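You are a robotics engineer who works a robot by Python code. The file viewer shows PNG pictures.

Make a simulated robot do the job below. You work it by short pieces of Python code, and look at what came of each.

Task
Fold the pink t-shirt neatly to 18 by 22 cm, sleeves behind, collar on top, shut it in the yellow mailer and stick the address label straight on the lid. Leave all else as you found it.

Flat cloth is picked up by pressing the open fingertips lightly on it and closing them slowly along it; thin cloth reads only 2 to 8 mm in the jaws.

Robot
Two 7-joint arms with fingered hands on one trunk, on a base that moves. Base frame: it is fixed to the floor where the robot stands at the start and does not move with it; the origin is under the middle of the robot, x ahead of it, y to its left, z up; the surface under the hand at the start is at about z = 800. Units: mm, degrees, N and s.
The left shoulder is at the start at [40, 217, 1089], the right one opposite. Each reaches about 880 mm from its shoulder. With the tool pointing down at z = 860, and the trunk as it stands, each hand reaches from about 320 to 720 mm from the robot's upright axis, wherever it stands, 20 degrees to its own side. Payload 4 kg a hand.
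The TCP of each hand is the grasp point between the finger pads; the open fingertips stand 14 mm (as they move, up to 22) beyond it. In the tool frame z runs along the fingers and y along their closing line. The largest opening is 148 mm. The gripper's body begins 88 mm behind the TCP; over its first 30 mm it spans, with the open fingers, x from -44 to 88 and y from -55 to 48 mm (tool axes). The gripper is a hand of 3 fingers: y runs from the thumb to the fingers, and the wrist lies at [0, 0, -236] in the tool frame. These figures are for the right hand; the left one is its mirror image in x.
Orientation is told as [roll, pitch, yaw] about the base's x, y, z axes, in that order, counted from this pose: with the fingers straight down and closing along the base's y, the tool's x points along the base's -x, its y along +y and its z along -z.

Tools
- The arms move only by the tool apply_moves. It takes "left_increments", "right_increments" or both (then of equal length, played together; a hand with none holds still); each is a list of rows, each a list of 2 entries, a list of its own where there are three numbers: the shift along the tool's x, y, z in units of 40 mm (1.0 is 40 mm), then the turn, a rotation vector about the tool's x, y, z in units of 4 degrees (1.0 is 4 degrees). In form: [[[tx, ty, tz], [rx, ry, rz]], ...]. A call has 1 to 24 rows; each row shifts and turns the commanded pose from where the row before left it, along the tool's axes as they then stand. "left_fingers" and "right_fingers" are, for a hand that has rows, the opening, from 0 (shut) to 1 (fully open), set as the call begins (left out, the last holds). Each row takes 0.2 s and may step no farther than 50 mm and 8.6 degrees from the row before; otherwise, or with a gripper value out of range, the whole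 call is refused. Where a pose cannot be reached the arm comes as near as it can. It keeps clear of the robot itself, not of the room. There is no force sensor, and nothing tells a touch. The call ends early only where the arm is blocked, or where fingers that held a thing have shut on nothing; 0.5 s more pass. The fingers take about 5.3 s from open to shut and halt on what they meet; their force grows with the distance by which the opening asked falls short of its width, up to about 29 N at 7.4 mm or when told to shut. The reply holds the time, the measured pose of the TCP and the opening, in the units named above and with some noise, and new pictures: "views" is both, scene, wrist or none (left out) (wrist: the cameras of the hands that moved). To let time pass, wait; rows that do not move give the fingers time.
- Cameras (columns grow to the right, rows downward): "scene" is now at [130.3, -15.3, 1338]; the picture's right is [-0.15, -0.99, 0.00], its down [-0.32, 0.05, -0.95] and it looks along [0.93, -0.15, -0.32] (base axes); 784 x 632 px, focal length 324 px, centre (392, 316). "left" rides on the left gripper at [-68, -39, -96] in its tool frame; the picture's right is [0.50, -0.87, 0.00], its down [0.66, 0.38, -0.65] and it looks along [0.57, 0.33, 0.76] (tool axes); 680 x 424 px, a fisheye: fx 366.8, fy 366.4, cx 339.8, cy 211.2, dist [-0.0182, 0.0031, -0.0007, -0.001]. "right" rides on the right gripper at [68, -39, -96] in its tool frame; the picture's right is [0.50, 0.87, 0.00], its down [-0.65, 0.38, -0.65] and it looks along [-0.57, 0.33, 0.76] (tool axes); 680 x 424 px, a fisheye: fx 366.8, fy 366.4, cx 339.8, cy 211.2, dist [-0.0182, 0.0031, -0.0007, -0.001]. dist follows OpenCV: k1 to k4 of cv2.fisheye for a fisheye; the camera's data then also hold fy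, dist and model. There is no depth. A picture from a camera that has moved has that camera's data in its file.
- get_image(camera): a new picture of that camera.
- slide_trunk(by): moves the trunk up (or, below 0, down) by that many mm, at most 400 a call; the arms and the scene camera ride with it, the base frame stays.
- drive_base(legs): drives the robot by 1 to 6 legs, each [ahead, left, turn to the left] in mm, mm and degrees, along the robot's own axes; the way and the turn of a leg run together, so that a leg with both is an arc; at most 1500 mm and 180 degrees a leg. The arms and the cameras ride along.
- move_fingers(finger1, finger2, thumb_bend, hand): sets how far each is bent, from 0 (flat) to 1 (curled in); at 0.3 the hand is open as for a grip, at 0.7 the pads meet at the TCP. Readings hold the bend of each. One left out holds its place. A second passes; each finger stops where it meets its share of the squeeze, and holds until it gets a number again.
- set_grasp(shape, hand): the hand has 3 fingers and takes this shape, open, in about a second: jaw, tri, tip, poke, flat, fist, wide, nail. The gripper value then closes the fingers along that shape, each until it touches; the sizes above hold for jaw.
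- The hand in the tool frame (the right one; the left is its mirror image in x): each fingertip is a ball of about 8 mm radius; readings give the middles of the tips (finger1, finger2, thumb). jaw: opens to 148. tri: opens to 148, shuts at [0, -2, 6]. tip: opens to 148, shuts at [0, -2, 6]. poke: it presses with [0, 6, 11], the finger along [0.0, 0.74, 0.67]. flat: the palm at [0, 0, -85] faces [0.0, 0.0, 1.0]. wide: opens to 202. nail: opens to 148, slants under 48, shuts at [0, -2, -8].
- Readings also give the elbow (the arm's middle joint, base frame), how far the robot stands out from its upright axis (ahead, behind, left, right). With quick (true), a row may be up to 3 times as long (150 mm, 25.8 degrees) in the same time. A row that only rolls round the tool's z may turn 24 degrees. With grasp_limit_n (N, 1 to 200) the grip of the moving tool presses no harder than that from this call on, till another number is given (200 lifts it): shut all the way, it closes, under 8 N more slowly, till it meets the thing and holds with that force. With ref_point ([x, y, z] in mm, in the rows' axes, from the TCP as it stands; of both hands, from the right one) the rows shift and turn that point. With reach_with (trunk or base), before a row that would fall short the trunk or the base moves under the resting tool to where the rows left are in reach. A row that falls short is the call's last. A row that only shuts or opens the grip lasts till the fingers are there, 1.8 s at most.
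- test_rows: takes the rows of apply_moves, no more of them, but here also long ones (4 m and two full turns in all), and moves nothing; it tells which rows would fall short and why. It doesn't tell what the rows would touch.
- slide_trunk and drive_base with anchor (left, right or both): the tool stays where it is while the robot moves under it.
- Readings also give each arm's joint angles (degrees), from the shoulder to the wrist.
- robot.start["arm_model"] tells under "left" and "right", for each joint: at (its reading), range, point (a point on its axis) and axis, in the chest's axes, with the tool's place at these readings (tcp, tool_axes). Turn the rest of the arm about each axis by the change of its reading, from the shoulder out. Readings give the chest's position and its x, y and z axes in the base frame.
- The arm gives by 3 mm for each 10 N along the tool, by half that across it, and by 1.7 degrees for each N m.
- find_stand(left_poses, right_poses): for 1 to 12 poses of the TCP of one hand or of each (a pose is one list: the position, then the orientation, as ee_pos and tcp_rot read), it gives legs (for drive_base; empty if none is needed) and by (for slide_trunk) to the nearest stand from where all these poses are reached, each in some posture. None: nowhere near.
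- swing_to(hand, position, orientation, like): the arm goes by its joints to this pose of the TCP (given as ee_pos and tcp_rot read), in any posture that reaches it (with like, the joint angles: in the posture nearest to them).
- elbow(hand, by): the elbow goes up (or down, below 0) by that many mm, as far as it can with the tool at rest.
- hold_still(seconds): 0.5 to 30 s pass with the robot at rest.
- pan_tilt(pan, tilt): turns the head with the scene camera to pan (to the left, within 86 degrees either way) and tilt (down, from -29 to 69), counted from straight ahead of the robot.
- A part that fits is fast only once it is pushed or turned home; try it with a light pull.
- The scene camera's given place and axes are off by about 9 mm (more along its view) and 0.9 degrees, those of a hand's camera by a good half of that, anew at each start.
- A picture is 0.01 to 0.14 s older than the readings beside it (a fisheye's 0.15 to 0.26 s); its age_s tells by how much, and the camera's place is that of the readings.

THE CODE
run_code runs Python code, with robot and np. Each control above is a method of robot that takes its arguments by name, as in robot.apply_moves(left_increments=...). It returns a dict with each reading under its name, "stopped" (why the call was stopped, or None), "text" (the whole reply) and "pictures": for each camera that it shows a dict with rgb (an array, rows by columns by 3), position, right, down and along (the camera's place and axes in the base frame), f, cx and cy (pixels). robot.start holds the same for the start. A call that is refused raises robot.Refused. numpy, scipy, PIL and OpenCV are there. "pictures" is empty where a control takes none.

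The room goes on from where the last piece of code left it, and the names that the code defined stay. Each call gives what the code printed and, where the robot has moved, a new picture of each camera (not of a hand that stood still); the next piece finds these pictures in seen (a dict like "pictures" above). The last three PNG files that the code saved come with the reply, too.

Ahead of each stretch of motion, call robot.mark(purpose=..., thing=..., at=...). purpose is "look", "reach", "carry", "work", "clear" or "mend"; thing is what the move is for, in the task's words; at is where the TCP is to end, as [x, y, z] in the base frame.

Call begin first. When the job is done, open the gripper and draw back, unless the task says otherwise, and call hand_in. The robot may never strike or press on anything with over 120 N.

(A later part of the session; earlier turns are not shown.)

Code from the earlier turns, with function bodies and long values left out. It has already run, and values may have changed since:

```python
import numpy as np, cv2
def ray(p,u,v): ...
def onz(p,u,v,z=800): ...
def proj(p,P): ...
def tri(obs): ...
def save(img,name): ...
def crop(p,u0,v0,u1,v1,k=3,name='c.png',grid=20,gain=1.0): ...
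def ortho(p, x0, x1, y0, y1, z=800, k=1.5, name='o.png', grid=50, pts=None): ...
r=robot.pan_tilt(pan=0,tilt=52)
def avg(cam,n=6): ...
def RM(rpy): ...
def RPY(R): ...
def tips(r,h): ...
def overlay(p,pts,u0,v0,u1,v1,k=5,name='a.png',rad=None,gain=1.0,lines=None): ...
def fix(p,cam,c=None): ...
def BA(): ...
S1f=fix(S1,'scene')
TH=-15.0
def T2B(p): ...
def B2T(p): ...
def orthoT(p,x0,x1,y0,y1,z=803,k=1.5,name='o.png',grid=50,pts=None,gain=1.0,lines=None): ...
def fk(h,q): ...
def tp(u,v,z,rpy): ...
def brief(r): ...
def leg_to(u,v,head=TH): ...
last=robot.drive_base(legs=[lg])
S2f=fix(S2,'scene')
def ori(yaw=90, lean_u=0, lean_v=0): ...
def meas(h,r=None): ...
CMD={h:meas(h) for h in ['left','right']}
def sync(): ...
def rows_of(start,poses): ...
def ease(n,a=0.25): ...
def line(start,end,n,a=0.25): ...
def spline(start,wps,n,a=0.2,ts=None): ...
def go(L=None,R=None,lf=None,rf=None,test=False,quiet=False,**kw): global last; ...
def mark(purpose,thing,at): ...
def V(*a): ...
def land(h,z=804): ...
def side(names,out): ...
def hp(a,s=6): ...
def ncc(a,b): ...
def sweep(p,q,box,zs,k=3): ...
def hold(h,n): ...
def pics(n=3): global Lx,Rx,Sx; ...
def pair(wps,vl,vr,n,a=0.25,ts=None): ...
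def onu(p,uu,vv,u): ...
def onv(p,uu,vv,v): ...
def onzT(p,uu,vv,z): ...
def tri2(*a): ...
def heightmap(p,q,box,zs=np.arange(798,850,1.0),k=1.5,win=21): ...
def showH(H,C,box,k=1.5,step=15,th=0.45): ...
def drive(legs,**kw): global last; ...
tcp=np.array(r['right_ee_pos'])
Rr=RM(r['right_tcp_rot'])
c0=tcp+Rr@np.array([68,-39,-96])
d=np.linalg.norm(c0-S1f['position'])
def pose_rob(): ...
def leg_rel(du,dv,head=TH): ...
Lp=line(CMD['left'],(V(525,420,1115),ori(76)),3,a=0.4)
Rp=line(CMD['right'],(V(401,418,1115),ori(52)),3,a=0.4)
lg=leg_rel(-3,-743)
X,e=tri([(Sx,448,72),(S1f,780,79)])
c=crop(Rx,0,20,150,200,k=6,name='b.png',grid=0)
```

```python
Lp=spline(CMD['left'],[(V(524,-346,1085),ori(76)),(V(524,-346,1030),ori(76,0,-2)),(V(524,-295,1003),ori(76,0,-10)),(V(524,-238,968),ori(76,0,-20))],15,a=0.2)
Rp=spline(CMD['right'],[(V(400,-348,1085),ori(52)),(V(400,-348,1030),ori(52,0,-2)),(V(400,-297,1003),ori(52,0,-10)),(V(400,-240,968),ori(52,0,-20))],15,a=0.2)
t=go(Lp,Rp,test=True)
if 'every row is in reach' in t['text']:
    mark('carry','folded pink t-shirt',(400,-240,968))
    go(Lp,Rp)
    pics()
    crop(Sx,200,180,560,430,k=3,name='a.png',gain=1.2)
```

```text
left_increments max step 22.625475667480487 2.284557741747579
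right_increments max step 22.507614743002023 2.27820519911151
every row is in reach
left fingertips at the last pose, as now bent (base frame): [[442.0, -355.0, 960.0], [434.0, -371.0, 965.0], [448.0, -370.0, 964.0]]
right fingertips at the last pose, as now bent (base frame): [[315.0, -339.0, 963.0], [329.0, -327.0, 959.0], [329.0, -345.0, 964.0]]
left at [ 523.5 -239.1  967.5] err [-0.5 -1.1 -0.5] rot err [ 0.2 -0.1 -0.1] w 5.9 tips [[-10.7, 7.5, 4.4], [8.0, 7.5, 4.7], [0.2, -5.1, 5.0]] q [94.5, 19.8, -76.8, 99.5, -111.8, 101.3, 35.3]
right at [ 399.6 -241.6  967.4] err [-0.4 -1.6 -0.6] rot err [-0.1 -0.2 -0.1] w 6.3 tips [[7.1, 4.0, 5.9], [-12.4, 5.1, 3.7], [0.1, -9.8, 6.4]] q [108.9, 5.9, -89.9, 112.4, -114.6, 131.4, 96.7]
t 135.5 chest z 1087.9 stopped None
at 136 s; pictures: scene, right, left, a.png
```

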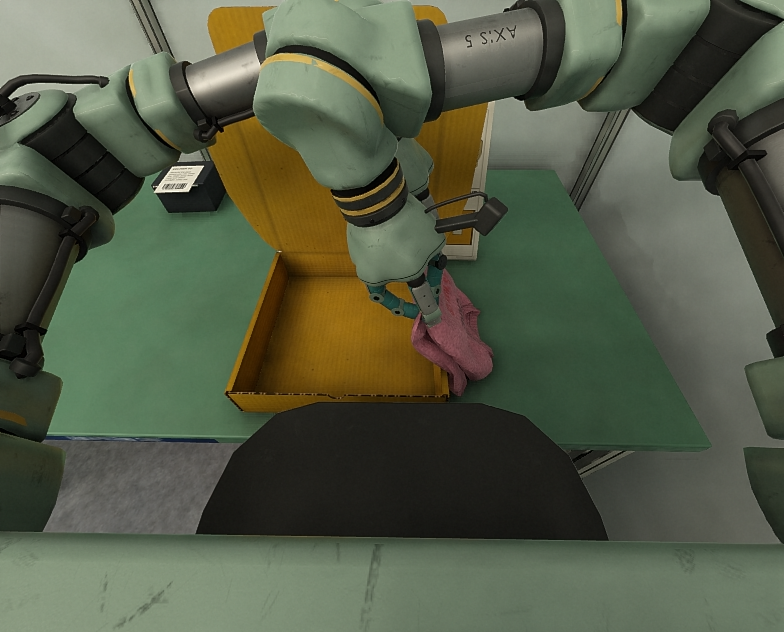

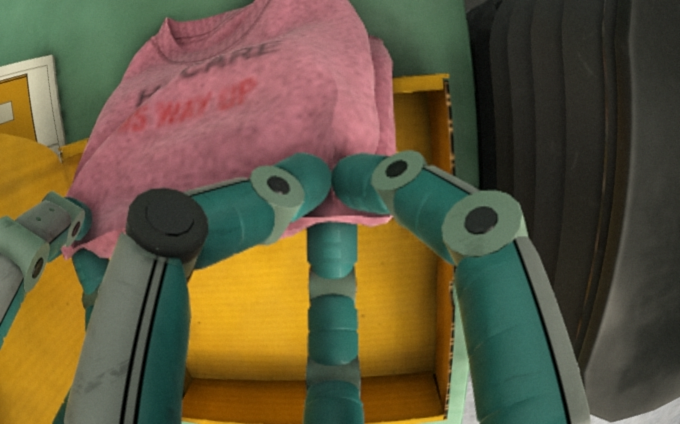

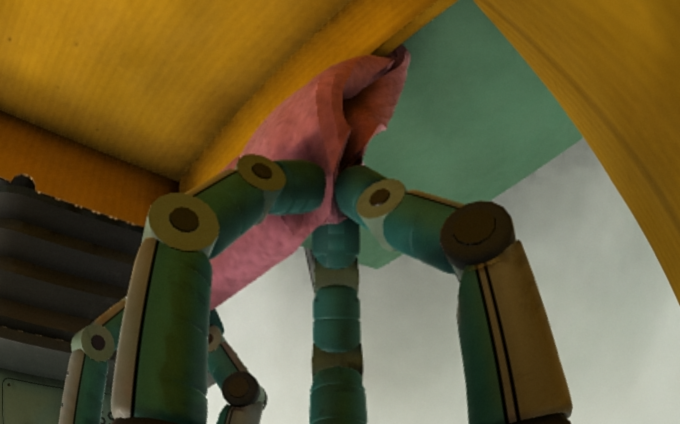

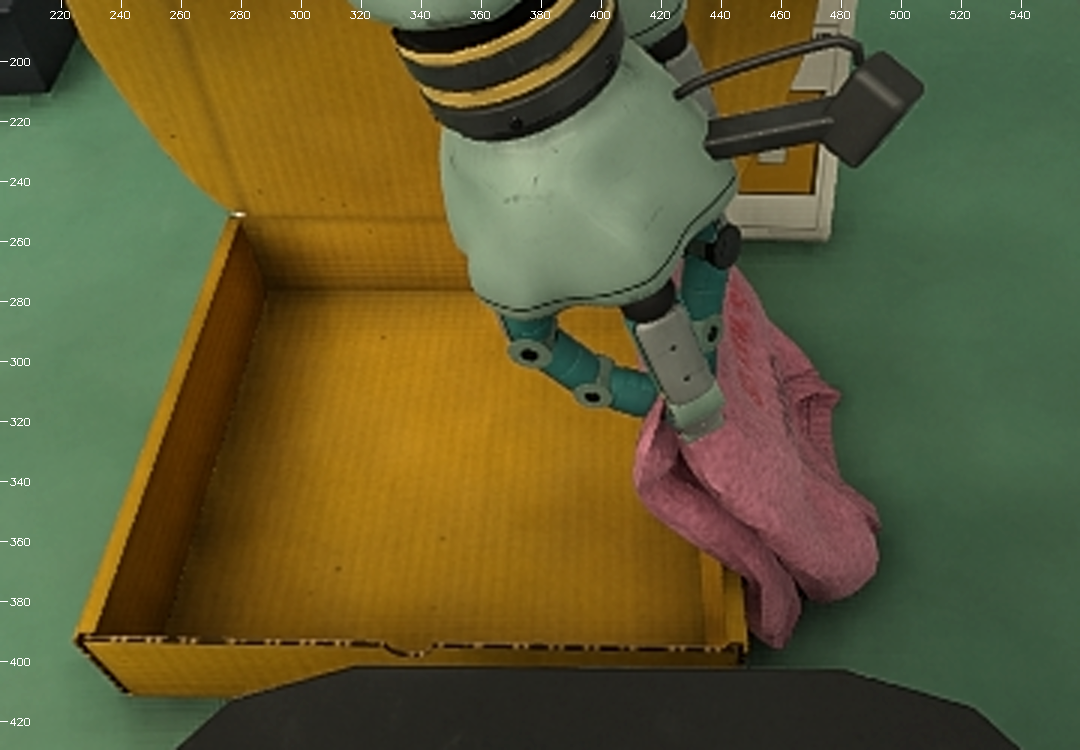

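```python
Lp=line(CMD['left'],(V(524,-226,942),ori(76,0,-24)),3,a=0.4); Rp=line(CMD['right'],(V(400,-228,942),ori(52,0,-24)),3,a=0.4)
mark('carry','folded pink t-shirt',(400,-143,942))
go(Lp,Rp)
drive([leg_rel(0,85)]); sync(); print(pose_rob())
pics()
crop(Sx,240,180,600,430,k=3,name='a.png',gain=1.2)
```

```text
left at [ 523.6 -226.8  942. ] err [-0.4 -0.8  0. ] rot err [ 0.1  0.  -0.3] w 5.9 tips [[-10.7, 7.5, 4.4], [8.0, 7.5, 4.7], [0.2, -5.1, 5.0]] q [89.2, 23.9, -75.4, 103.1, -112.4, 96.7, 35.7]
right at [ 400.1 -228.9  942.3] err [ 0.1 -0.9  0.3] rot err [ 0.2 -0.1 -0.1] w 6.3 tips [[7.1, 4.0, 5.9], [-12.4, 5.1, 3.7], [0.1, -9.8, 6.4]] q [107.2, 1.4, -93.8, 109.5, -116.0, 131.2, 97.4]
t 136.7 chest z 1087.9 stopped None
left [ 523.3 -146.2  941.7] [-6.1, 23.2, 59.1] w 5.9 q [89.2, 23.9, -75.4, 103.1, -112.4, 96.6, 35.6] elb [ 440.2  208.  1091. ]
right [ 399.8 -147.5  941.7] [-15.4, 18.7, 34.0] w 6.3 q [107.2, 1.3, -94.1, 109.4, -116.0, 131.2, 97.2] elb [ 444.  -324.1 1195. ]
robot [  55.8 -129. ] -15.1 chest z 1087.9 t 138.8 stopped None
left cmd-meas [3.7 5.5 0.3]
right cmd-meas [3.2 5.1 0.3]
(array([  59.5, -129.3, 1087.9]), np.float64(-15.05763620263055))
at 139 s; pictures: scene, right, left, a.png
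```

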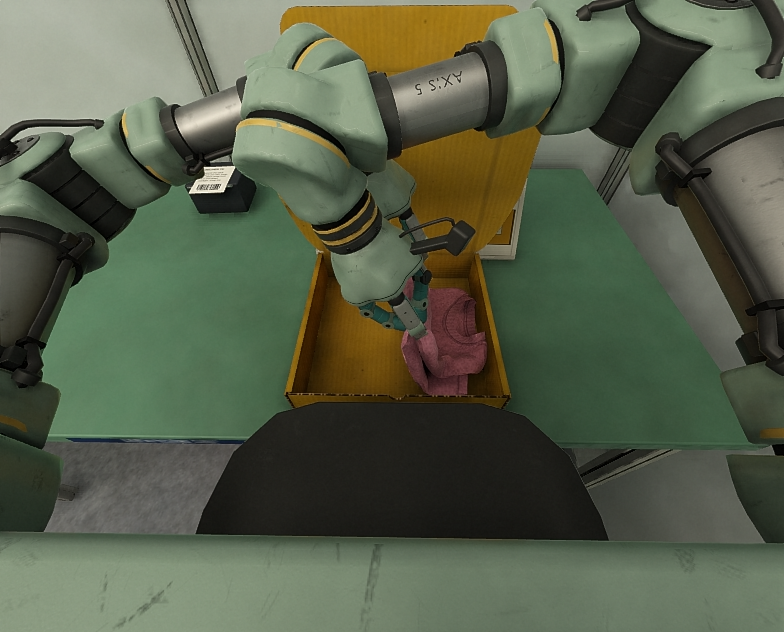

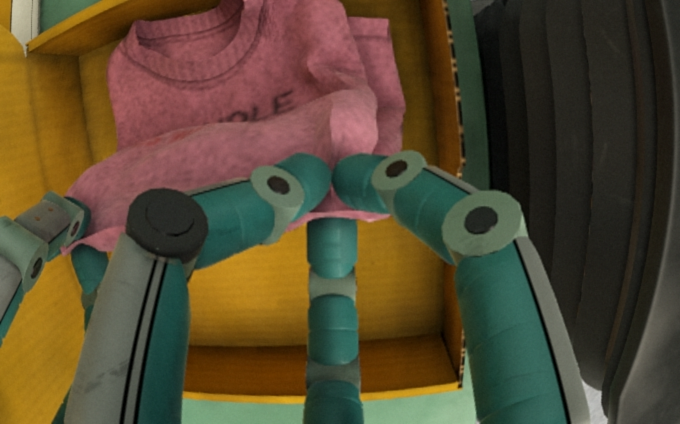

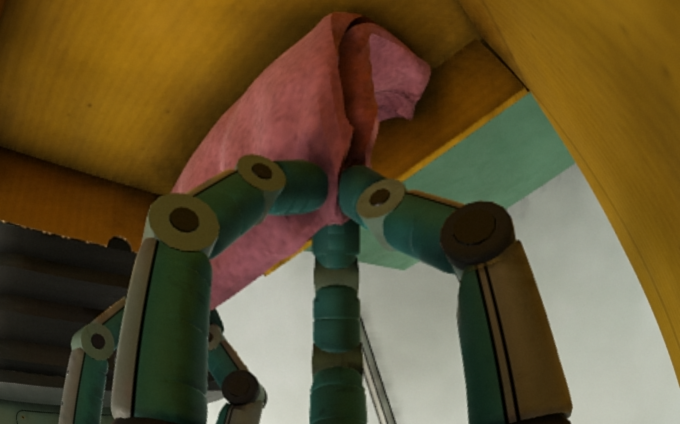

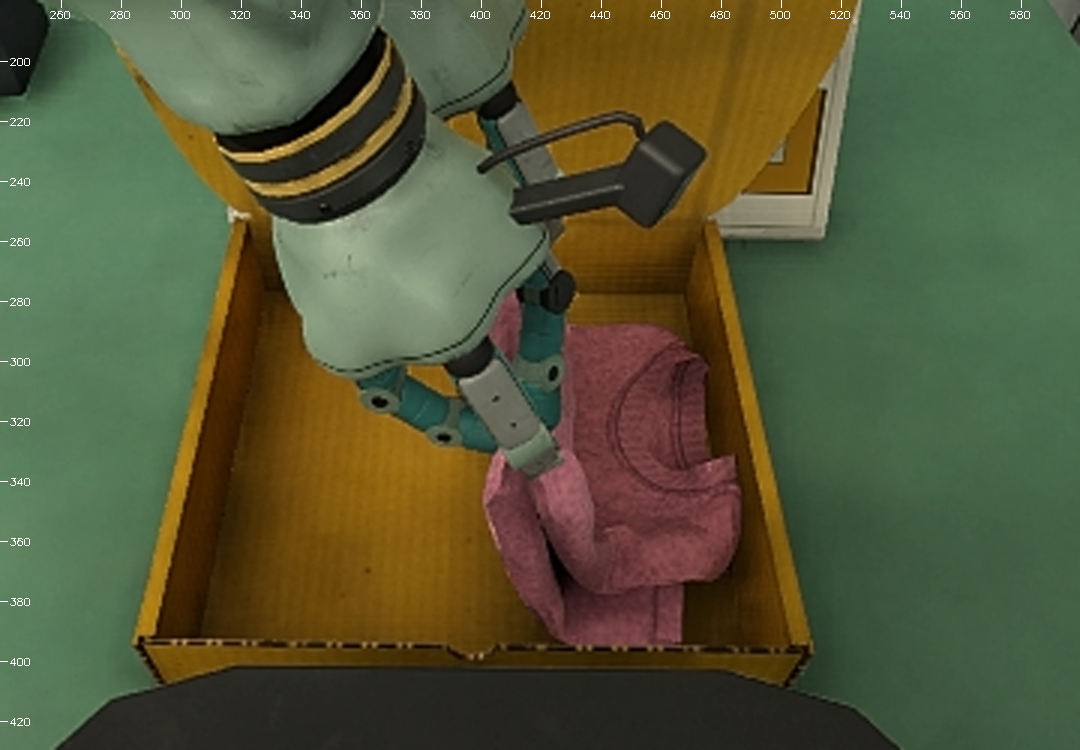

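```python
Lp=spline(CMD['left'],[(V(526,-100,905),ori(76,0,-23)),(V(527,-52,866),ori(76,0,-18))],9,a=0.25)
Rp=spline(CMD['right'],[(V(401,-101,905),ori(52,0,-23)),(V(402,-53,866),ori(52,0,-18))],9,a=0.25)
t=go(Lp,Rp,test=True)
if 'every row is in reach' in t['text']:
    mark('carry','folded pink t-shirt',(402,-53,866))
    go(Lp,Rp)
    pics(6)
    orthoT(Sx,320,660,-300,40,z=825,k=3,name='a.png',grid=20,gain=1.3)
    orthoT(Rx,320,660,-300,40,z=825,k=2,name='b.png',grid=20)
```

```text
left_increments max step 17.873514252255664 1.2292942804947258
right_increments max step 17.906346227371017 1.2306209452297368
every row is in reach
left fingertips at the last pose, as now bent (base frame): [[494.0, -174.0, 858.0], [485.0, -191.0, 863.0], [500.0, -190.0, 862.0]]
right fingertips at the last pose, as now bent (base frame): [[366.0, -158.0, 861.0], [380.0, -145.0, 858.0], [380.0, -164.0, 862.0]]
left at [526.4 -51.1 865.8] err [-0.6  0.9 -0.2] rot err [-0.2  0.1  0.2] w 5.9 tips [[-10.7, 7.5, 4.4], [8.0, 7.5, 4.7], [0.2, -5.1, 5.0]] q [84.3, 35.5, -81.1, 108.1, -116.1, 94.9, 29.6]
right at [401.9 -52.5 866.2] err [-0.1  0.5  0.2] rot err [-0.3  0.1  0. ] w 6.3 tips [[7.1, 4.0, 5.9], [-12.4, 5.1, 3.7], [0.1, -9.8, 6.4]] q [97.2, -10.1, -96.3, 97.2, -121.6, 123.0, 101.7]
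t 141.1 chest z 1087.9 stopped None
at 141 s; pictures: scene, right, left, a.png, b.png
```

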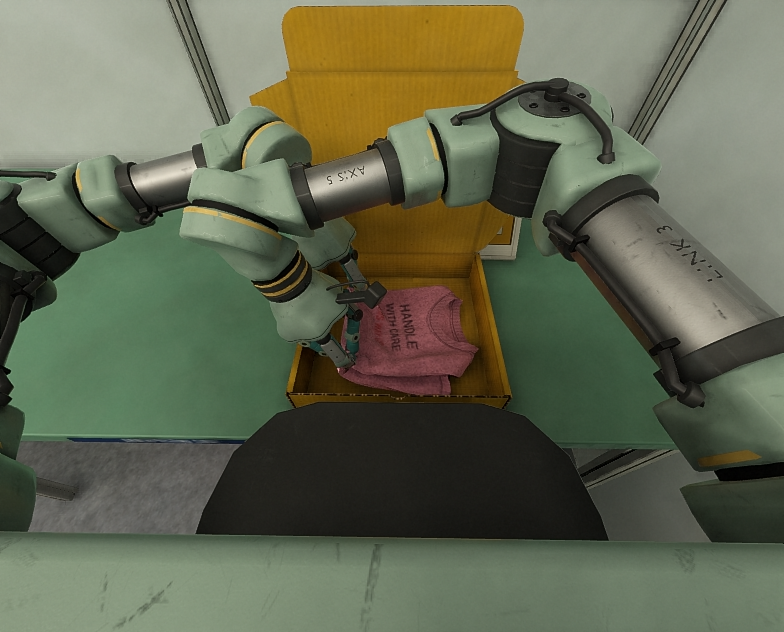

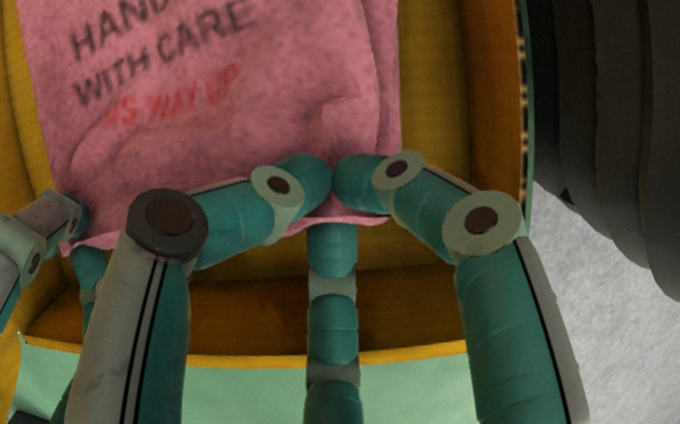

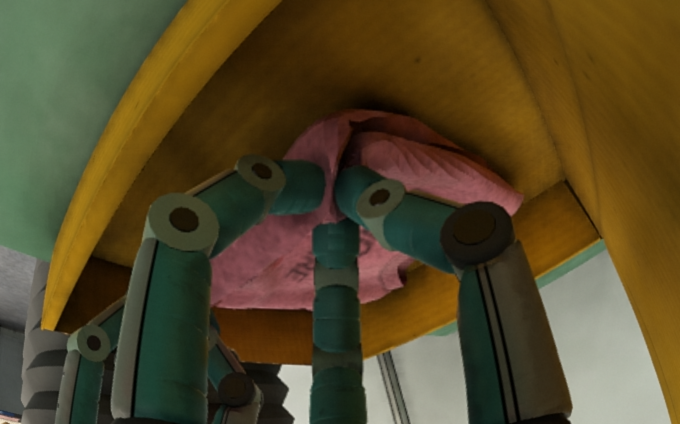

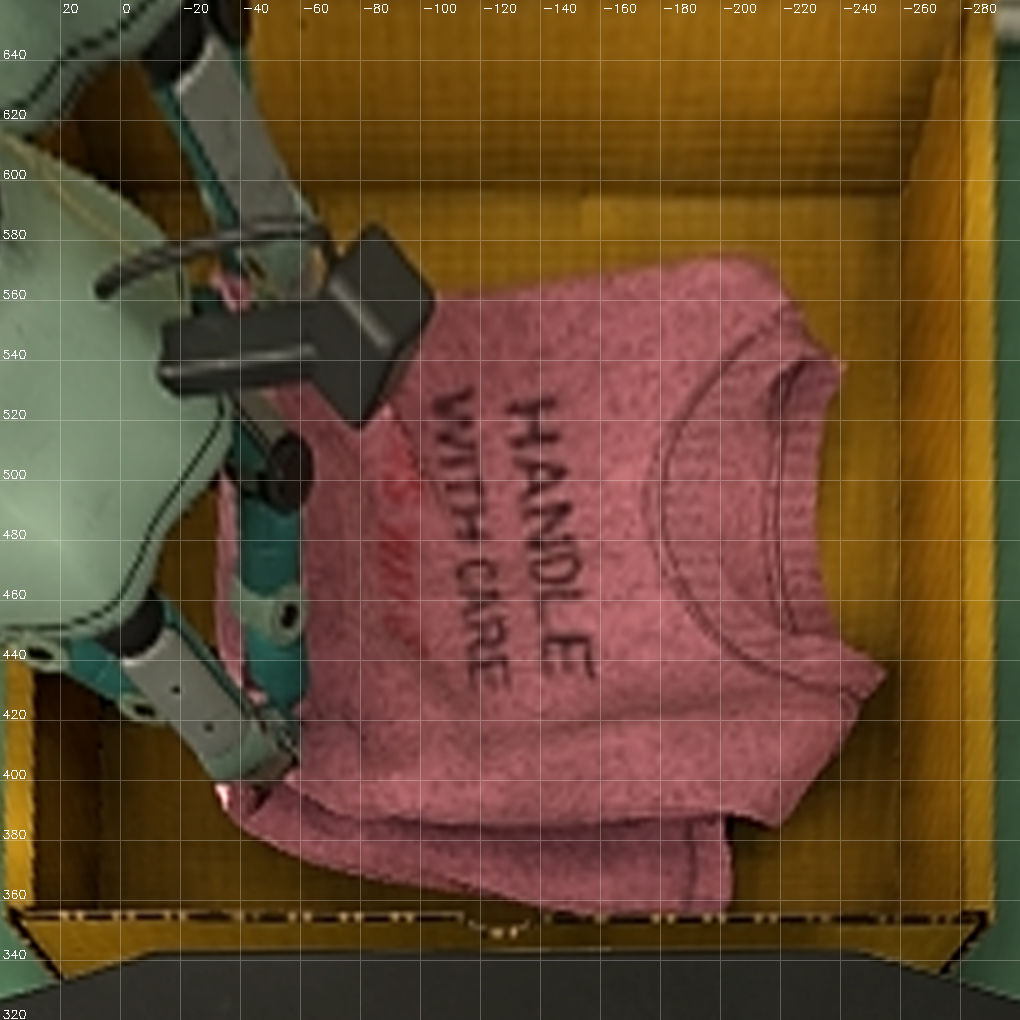

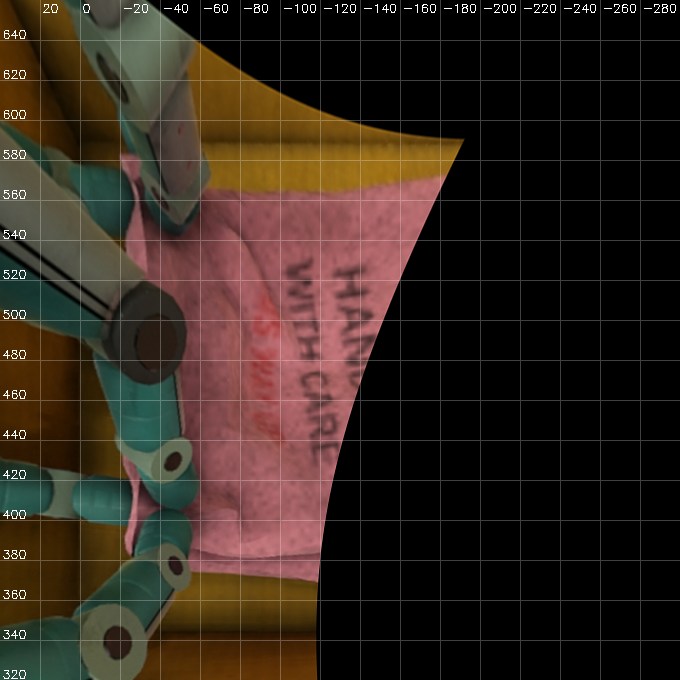

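```python
eL=(V(527,-47,849),ori(76,0,-10)); eR=(V(402,-48,849),ori(52,0,-10))
Lp=line(CMD['left'],eL,4,a=0.4); Rp=line(CMD['right'],eR,4,a=0.4)
mark('carry','folded pink t-shirt',eR[0])
go(Lp,Rp)
Lp=hold('left',3)+spline(CMD['left'],[(V(527,-46,890),ori(78,0,-10)),(V(515,-10,935),ori(86,0,-8))],9,a=0.3)
Rp=hold('right',3)+spline(CMD['right'],[(V(402,-48,890),ori(54,0,-8)),(V(402,-130,945),ori(62,0,0)),(V(410,-240,945),ori(70,0,6))],9,a=0.25)
t=go(Lp,Rp,test=True)
if 'every row is in reach' in t['text']:
    mark('clear','folded pink t-shirt',(410,-240,945))
    go(Lp,Rp,lf=0.2,rf=0.2)
    pics(6)
    orthoT(Sx,320,660,-300,40,z=825,k=3,name='a.png',grid=20,gain=1.3)
    orthoT(Rx,320,640,-280,20,z=825,k=2.2,name='t2.png',grid=20); orthoT(Lx,320,640,-280,20,z=825,k=2.2,name='t1.png',grid=20,gain=1.3); side(['t1.png','t2.png'],'b.png')
```

```text
left at [527.1 -45.6 849.1] err [0.1 1.4 0.1] rot err [-0.3  0.2  0.1] w 5.9 tips [[-10.7, 7.5, 4.4], [8.0, 7.5, 4.7], [0.2, -5.1, 5.0]] q [87.0, 31.9, -86.6, 106.6, -119.7, 99.3, 30.1]
right at [402.  -46.9 848.5] err [ 0.   1.1 -0.5] rot err [-0.1 -0.1  0.1] w 6.3 tips [[7.1, 4.0, 5.9], [-12.4, 5.1, 3.7], [0.1, -9.8, 6.4]] q [92.5, -5.7, -93.5, 102.6, -125.1, 117.4, 106.6]
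t 142.5 chest z 1087.9 stopped None
left_increments max step 15.727470723027924 1.8192141979526197
right_increments max step 38.43438775097074 3.725508925084107
every row is in reach
left fingertips at the last pose, as now bent (base frame): [[491.0, -130.0, 929.0], [486.0, -148.0, 931.0], [500.0, -145.0, 930.0]]
right fingertips at the last pose, as now bent (base frame): [[327.0, -341.0, 938.0], [336.0, -324.0, 942.0], [342.0, -342.0, 938.0]]
left at [515.3  -9.8 934.9] err [ 0.3  0.2 -0.1] rot err [-0.  -0.2 -0.1] w 28.7 tips [[-19.0, 10.6, 5.7], [20.4, 10.9, 5.7], [0.1, -22.8, 7.3]] q [96.9, 36.2, -84.0, 109.2, -114.8, 109.2, 34.7]
right at [ 410.4 -240.1  944.6] err [ 0.4 -0.1 -0.4] rot err [0.1 0.1 0. ] w 28.5 tips [[20.2, 10.8, 7.1], [-19.7, 10.9, 6.2], [0.2, -22.1, 5.5]] q [96.7, 36.6, -77.7, 130.3, -113.3, 113.3, 78.0]
t 146.2 chest z 1088.3 stopped None
at 146 s; pictures: scene, right, left, a.png, b.png
```

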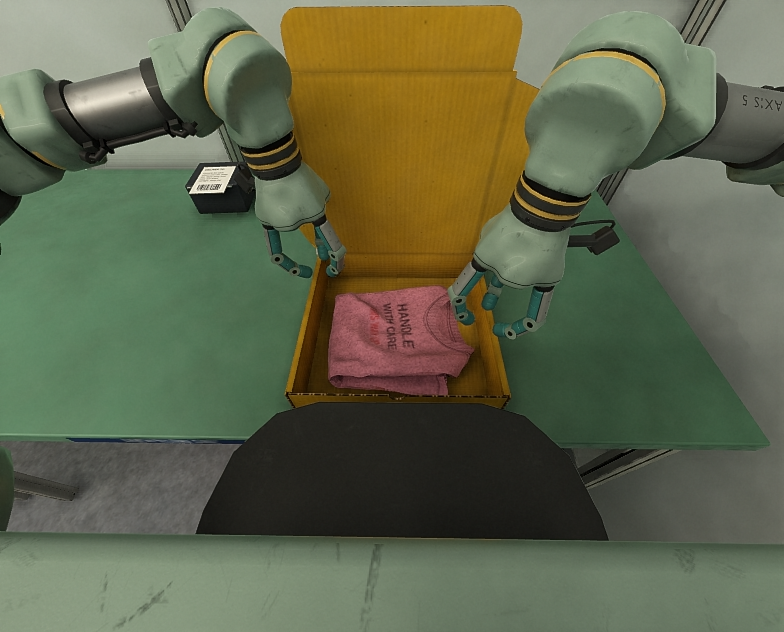

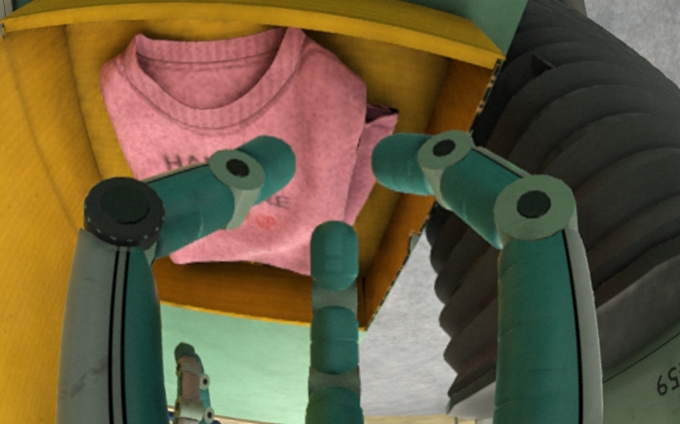

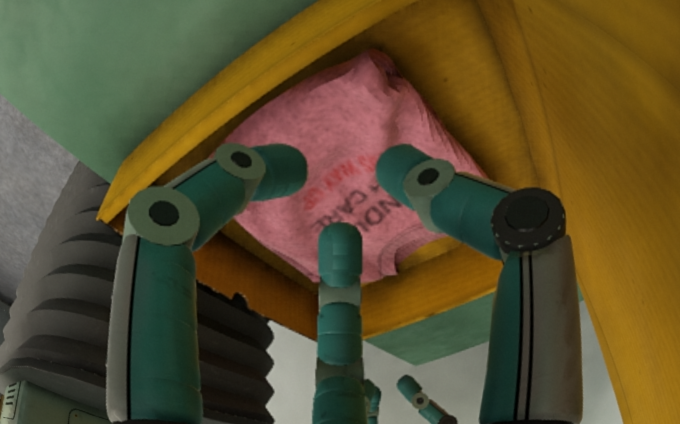

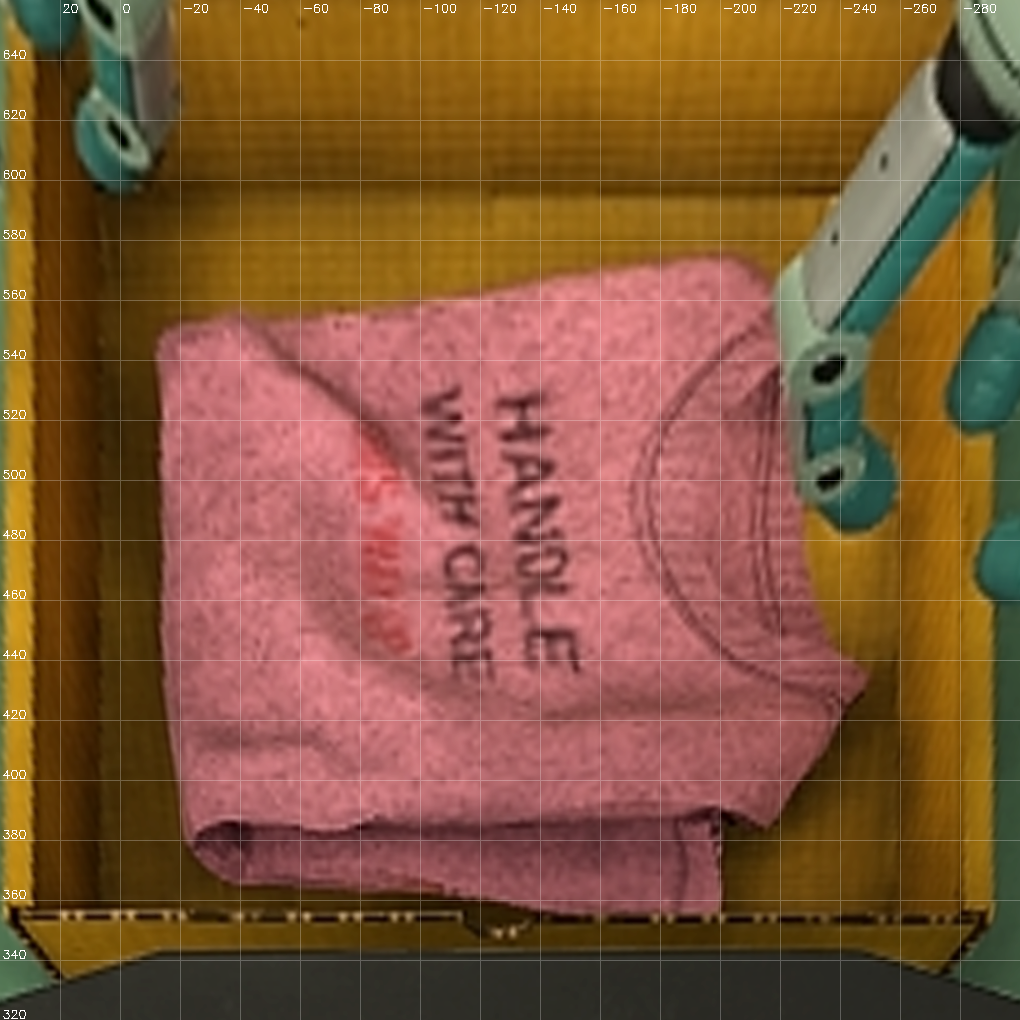

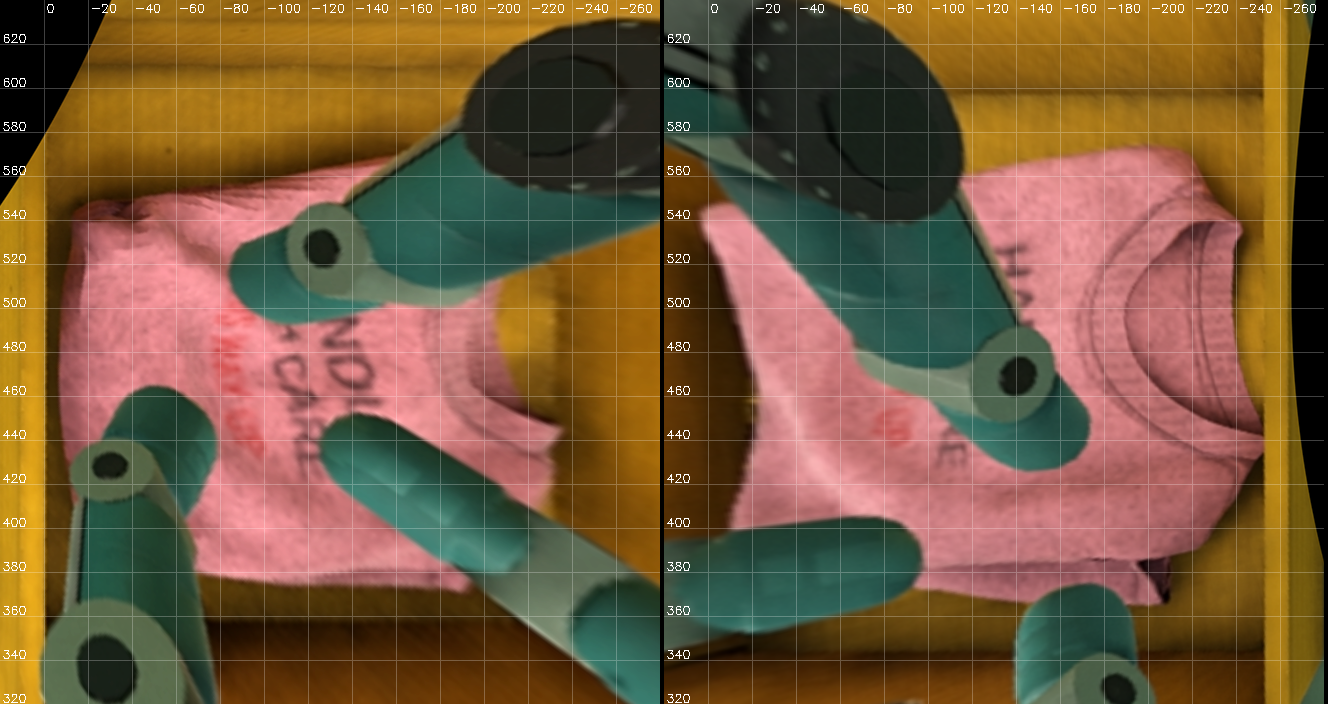

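```python
def camtool(h):
    P=Rx if h=='right' else Lx
    tcp=np.array(last[h+'_ee_pos']); R=RM(last[h+'_tcp_rot']); q=dict(P)
    q['position']=R.T@(P['position']-tcp)
    for k in ('right','down','along'): q[k]=R.T@P[k]
    return q
CT=camtool('right')
def thumbpt(uv,x=9):
    d=ray(CT,*uv); o=CT['position']; return o+d*(x-o[0])/d[0]
for n,a,b in [('shut',(293,190),(183,229)),('0.2',(237,167),(124,202)),('0.28',(216,160),(101,203)),('open',(85,107),(56,199))]:
    print(n,'distal joint',thumbpt(a),'knuckle',thumbpt(b,12))
box=(350,590,-260,0)
H,C=heightmap(Sx,Rx,box,zs=np.arange(800,865,1.0)); showH(H,C,box,th=0.4)
H,C=heightmap(Sx,Lx,box,zs=np.arange(800,865,1.0)); showH(H,C,box,th=0.4)
print('near collar tip',tri2((Sx,434,-249,825),(Rx,440,-253,825),(Lx,446,-235,825)))
print('hem corner',tri2((Sx,360,-200,825),(Rx,366,-207,825)))
crop(Rx,80,0,440,290,k=3,name='a.png')
```

```text
shut distal joint [  9.  -16.8 -17.3] knuckle [ 12.  -38.  -45.9]
0.2 distal joint [  9.  -32.2 -17.9] knuckle [ 12.  -50.5 -45.6]
0.28 distal joint [  9.  -37.8 -18.7] knuckle [ 12.  -54.2 -48.1]
open distal joint [  9.  -75.2 -20.3] knuckle [ 12.  -62.3 -51.8]
       -7 -22 -37 -52 -67 -82 -97 -112 -127 -142 -157 -172 -187 -202 -217 -232 -247
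 583:  46   .   .   .   .   .   .   5  13  15   2  32  32  32  32  32   .
 568:   .   .   .   .   .   .   .   .  18  30  31  31  31  31   .   .   .
 553:   .   .   .   6   .   .   .   .   .  29  45  41  31  29  28   .   .
 538:  37  36  45   7   .   .   .   .  26  23  52  28  29  26  25   7   .
 523:  35  34   .  46  47  29   .   .  21  21  24  26  28  26  17   9  31
 508:  29  28   .   .  49  50   .   .   .  22  23  28  29   .  14   .   .
 493:  25  56  29   .   .  50   .  45  50   .   .  28  28   .  11   .  40
 478:  23  55  55  29   .   .   .   .  23  45   .  28   4   .  10   8   .
 463:  19  57   .   .   0   .   .  47   .  59   5   .  26   0   .   8   8
 448:  19  57   .   .  41   .  29  30   .  28   .   .  24  21  20  23  20
 433:  22  55   .   .  39   .  43  31  33  10   .   .  23  21  21  22  17
 418:  27   .  29   .  58   .   .  37  35  34   .   .  33  31  27  16  19
 403:  31   .   .  24  46   .   .   .  39  39  37  36  35  33  16  15   7
 388:   .   .   .   .   .  38   .  28  28  29  29  27  46  31  19  16   5
 373:  51   .  11   9  61  61  60  15  44  48  50   .  46  20   .  36  28
 358:   .   3  41  40  61  61  46  45  43   .   .   .  11   .   .  44  46
       -7 -22 -37 -52 -67 -82 -97 -112 -127 -142 -157 -172 -187 -202 -217 -232 -247
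 583:   .   .   .   .   .  13  12   .  50  25  25   .   .   .   .  37  36
 568:  36   .   .   .  62  60  58  25  25  26  24   .  52  50   .   .   .
 553:  28  29  56  27  28   .   .  33   .  22  63  64  43  63  62   .   .
 538:   .  36   .  38  32   .  37  21   3   7   .  64  63   .   .  30   .
 523:  58  32  44  39  37   .  56   .   .   .   .   .   .   .   .  30   .
 508:  30  30  30  29  47  47   .   .  37  45   .   .  24   .  47   .   6
 493:  15   .  29  28   .   .  26  50   .  23   .  27   .   .   .   .  40
 478:  14  14  30  20   .  22  22  24  22  23   .   .   .   .   .   .  57
 463:  14  41   .   .   .  24   .  46   .  24   .   .  21   .   .   .   3
 448:  14  14   .   .   .   .  28  30   .  24   .   8   .  25  22   .   .
 433:  51   .  15   .  39  39   .  31   .   .   5   .  58  22  23  48  15
 418:  50  18  15   .   .   .  40   .   .   .   .   .  58  55   .  20  20
 403:  48  14   .  15   .   .   .   .  22  58   .   .   .  60   .   .   .
 388:   .   .   .   .   .  31  32  33  29  29  29   .   .   .  41   .   .
 373:  35   .   .   .  41  14  43  43  43  44  44   6   .  64  41   .   .
 358:   .   .   .   .   .   .  28  27  26  24  12  12   .   .   .   .   .
near collar tip (array([ 440.4, -250.6,  815.5]), [1.0, 0.8, 0.4])
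hem corner (array([ 363.8, -201.7,  816.2]), [0.4, 0.4])
at 146 s; pictures: a.png
```

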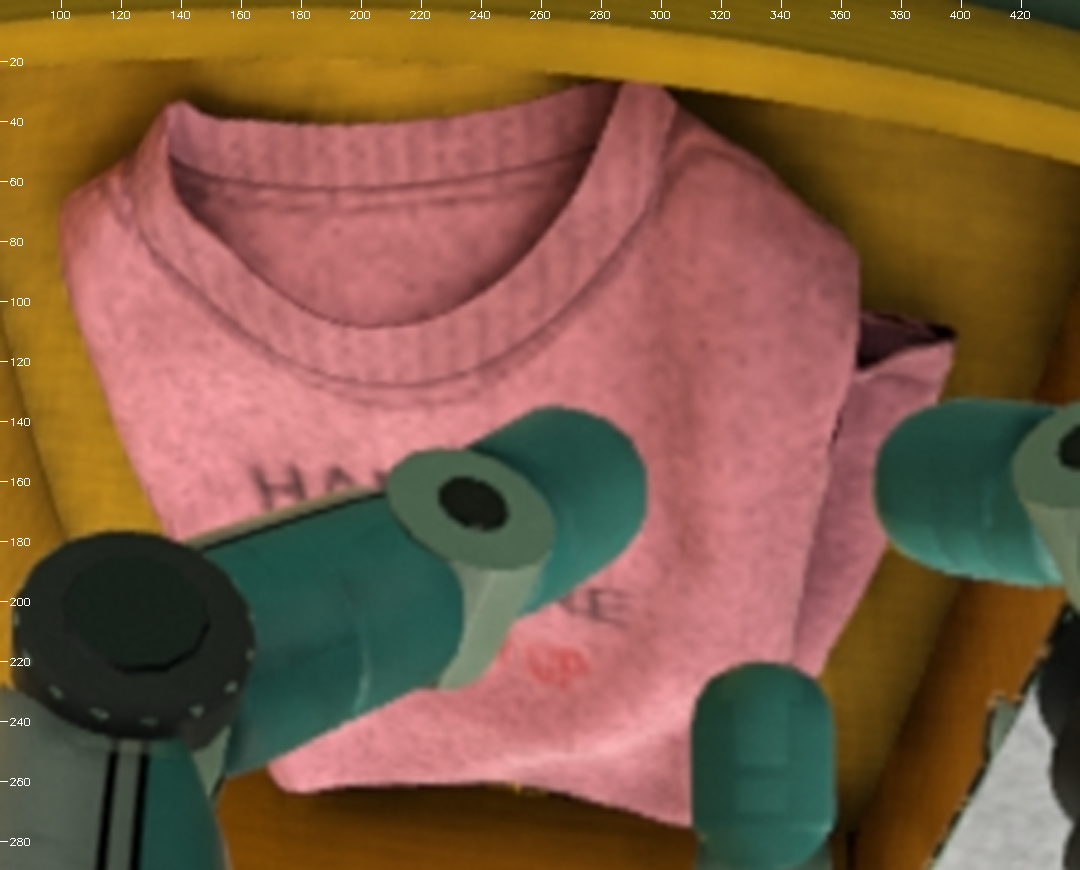

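```python
oR=ori(60,-10,-3)
Rp=spline(CMD['right'],[(V(428,-229,880),oR),(V(428,-229,822),oR)],10,a=0.3)
t=go(None,Rp,test=True)
if 'every row is in reach' in t['text']:
    mark('mend','folded pink t-shirt',(428,-229,822))
    go(None,Rp,rf=0.02)
    Rp=line(CMD['right'],(V(406,-228,821.5),oR),5,a=0.3)
    mark('mend','folded pink t-shirt',(406,-228,822))
    go(None,Rp)
    pics(6)
    orthoT(Sx,320,660,-300,40,z=825,k=3,name='a.png',grid=20,gain=1.3)
```

```text
right_increments max step 22.032334107418258 3.206906291819727
every row is in reach
right fingertips at the last pose, as now bent (base frame): [[332.0, -338.0, 820.0], [360.0, -310.0, 815.0], [369.0, -348.0, 813.0]]
right at [ 428.3 -228.8  822.1] err [0.3 0.2 0.1] rot err [-0.   0.   0.2] w 3.6 tips [[9.7, 5.3, 6.1], [-7.6, 4.6, 5.6], [0.3, -9.5, 5.4]] q [86.1, 28.4, -91.5, 117.2, -121.5, 112.2, 82.0]
t 148.6 chest z 1088.3 stopped None
right at [ 406.5 -228.   821.6] err [0.5 0.  0.1] rot err [ 0.  -0.1  0.1] w 3.6 tips [[9.7, 5.3, 6.1], [-7.6, 4.6, 5.6], [0.3, -9.5, 5.4]] q [85.2, 28.7, -90.8, 121.9, -122.2, 112.5, 86.4]
t 150.1 chest z 1088.3 stopped None
at 150 s; pictures: scene, right, a.png
```

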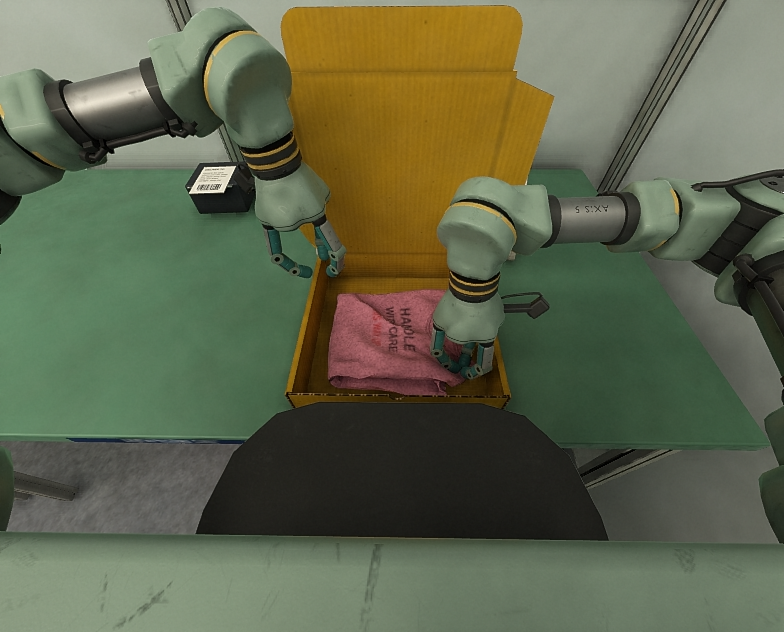

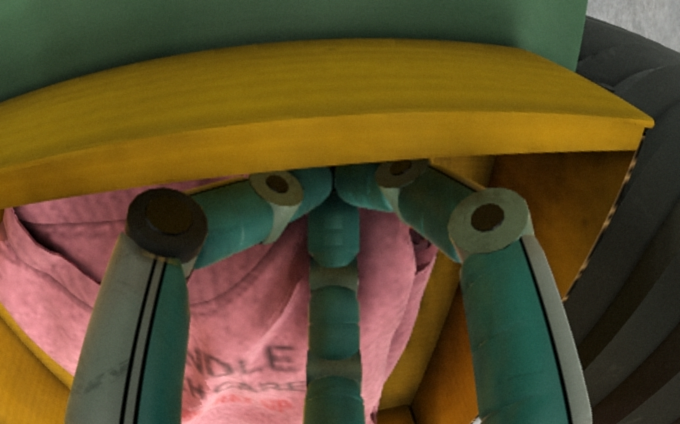

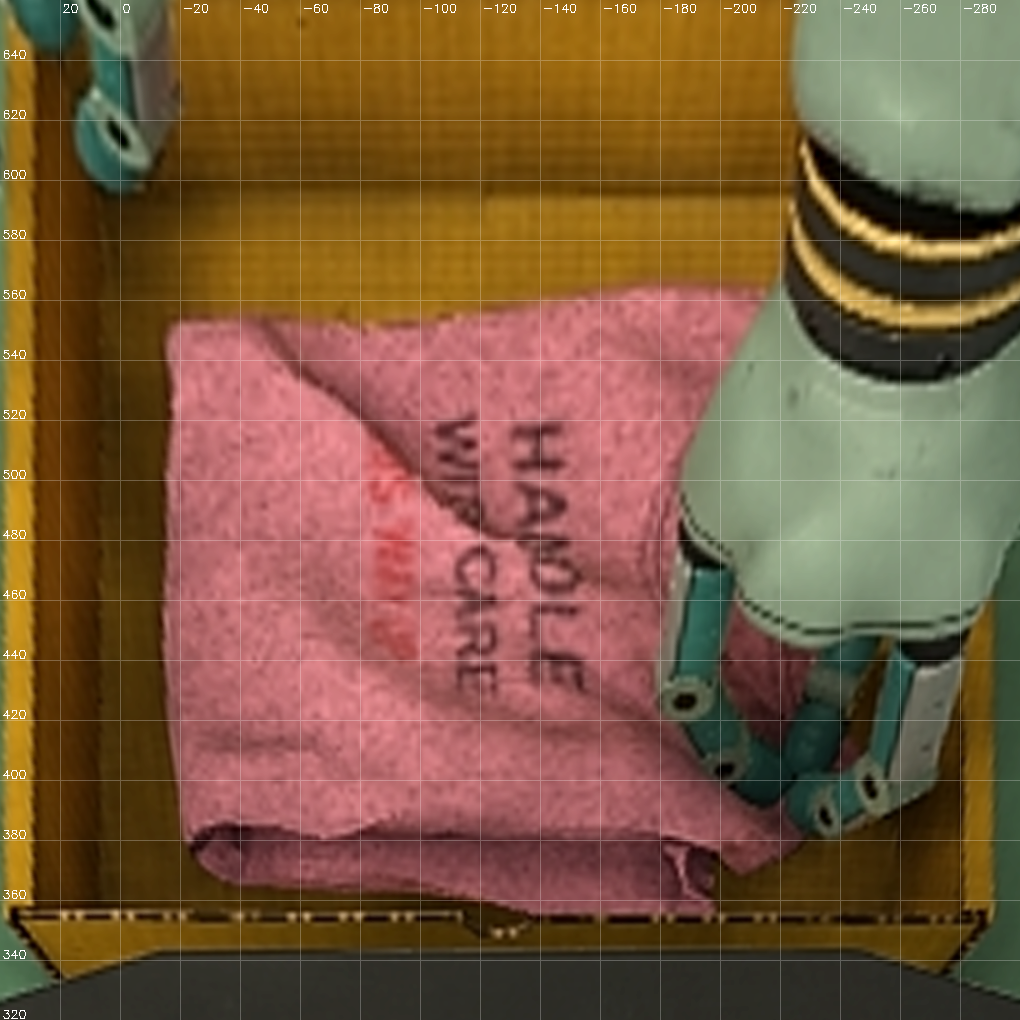

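```python
Rp=line(CMD['right'],(V(394,-218,820.5),oR),4,a=0.3)
mark('mend','folded pink t-shirt',(394,-218,821))
go(None,Rp)
pics(6)
orthoT(Sx,320,660,-300,40,z=825,k=3,name='a.png',grid=20,gain=1.3)
```

```text
right at [ 394.1 -218.7  820.8] err [ 0.1 -0.7  0.3] rot err [ 0.  -0.1  0.1] w 1.9 tips [[9.7, 5.3, 6.1], [-8.9, 4.1, 6.2], [-0.2, -9.3, 5.9]] q [84.5, 27.2, -90.3, 123.6, -122.7, 112.7, 89.5]
t 151.5 chest z 1088.3 stopped None
at 151 s; pictures: scene, right, a.png
```

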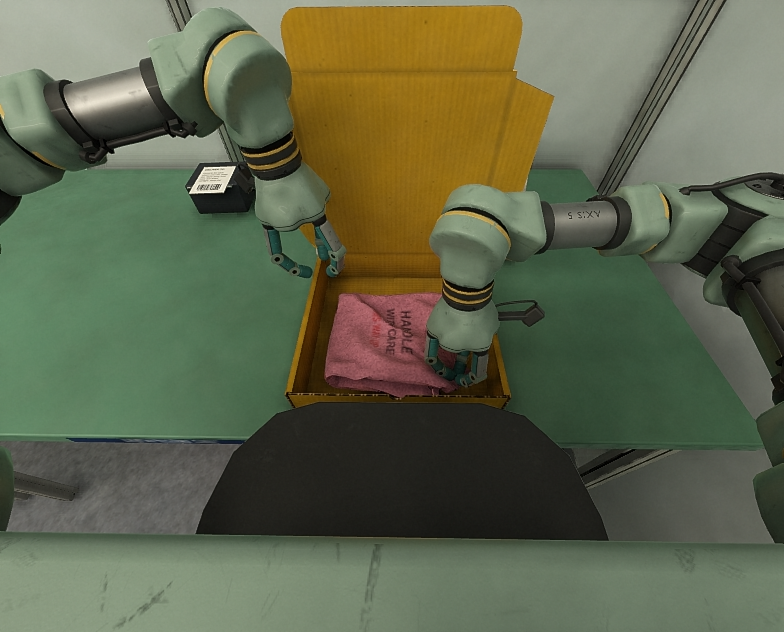

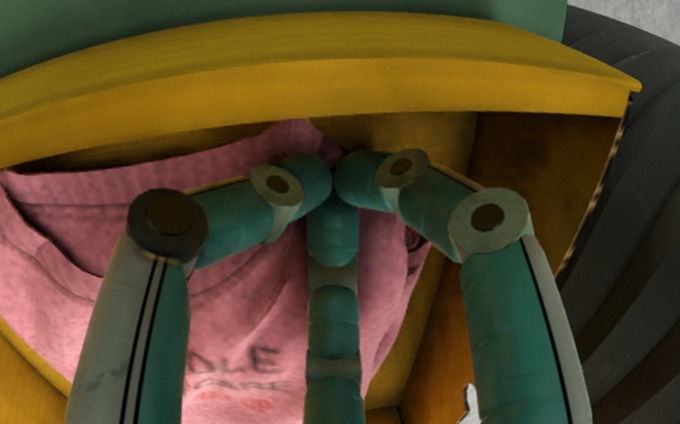

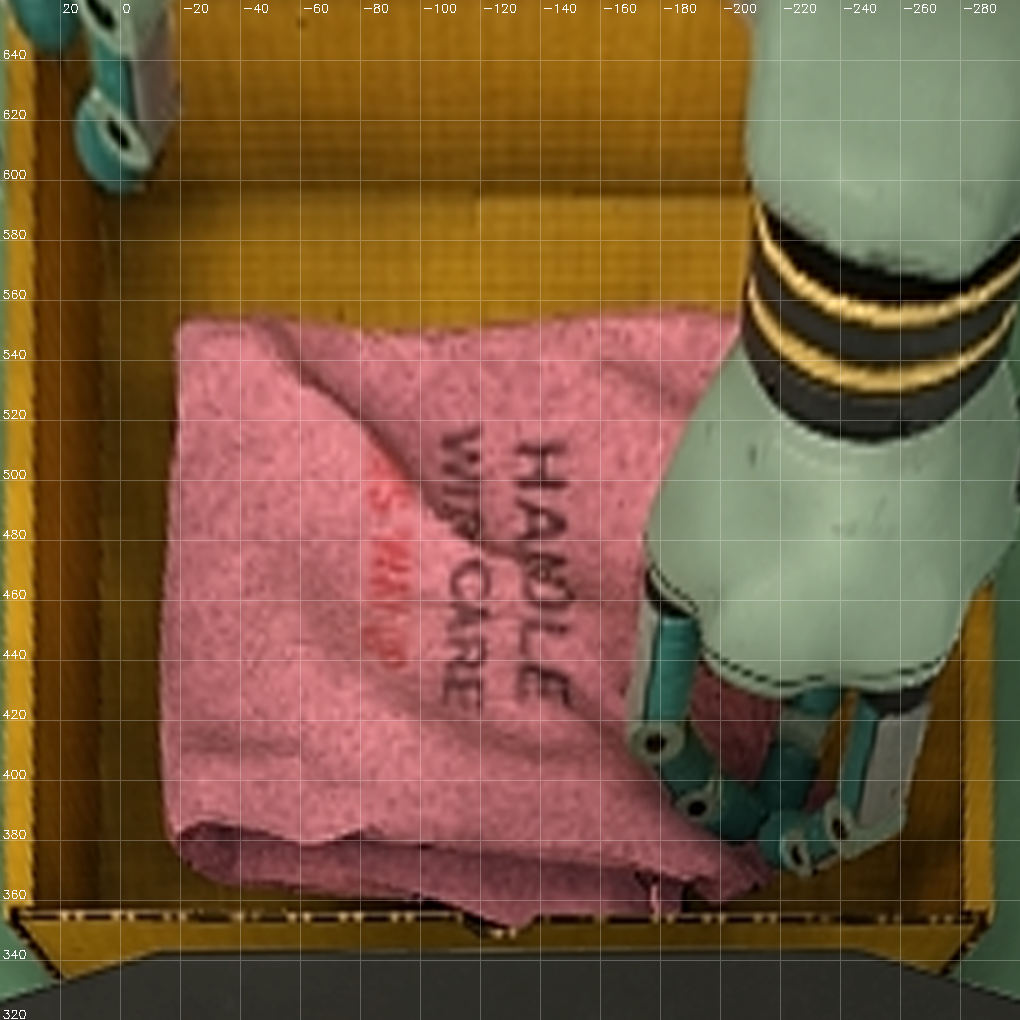

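```python
Rp=spline(CMD['right'],[(V(398,-217,860),oR),(V(410,-205,925),ori(60,0,0))],7,a=0.3)
mark('clear','folded pink t-shirt',(410,-205,925))
go(None,Rp,rf=0.2)
pics(6)
orthoT(Sx,320,660,-300,40,z=825,k=3,name='a.png',grid=20,gain=1.3)
orthoT(Rx,320,640,-280,20,z=820,k=2.2,name='t2.png',grid=20); orthoT(Lx,320,640,-280,20,z=820,k=2.2,name='t1.png',grid=20,gain=1.3); side(['t1.png','t2.png'],'b.png')
```

```text
right at [ 410.2 -205.1  924.1] err [ 0.2 -0.1 -0.9] rot err [ 0.1 -0.2  0.2] w 30.0 tips [[19.0, 11.0, 6.4], [-19.6, 12.2, 5.3], [-0.2, -23.7, 6.2]] q [96.2, 26.5, -81.7, 127.3, -118.6, 117.2, 92.2]
t 153.3 chest z 1088.3 stopped None
at 153 s; pictures: scene, right, a.png, b.png
```

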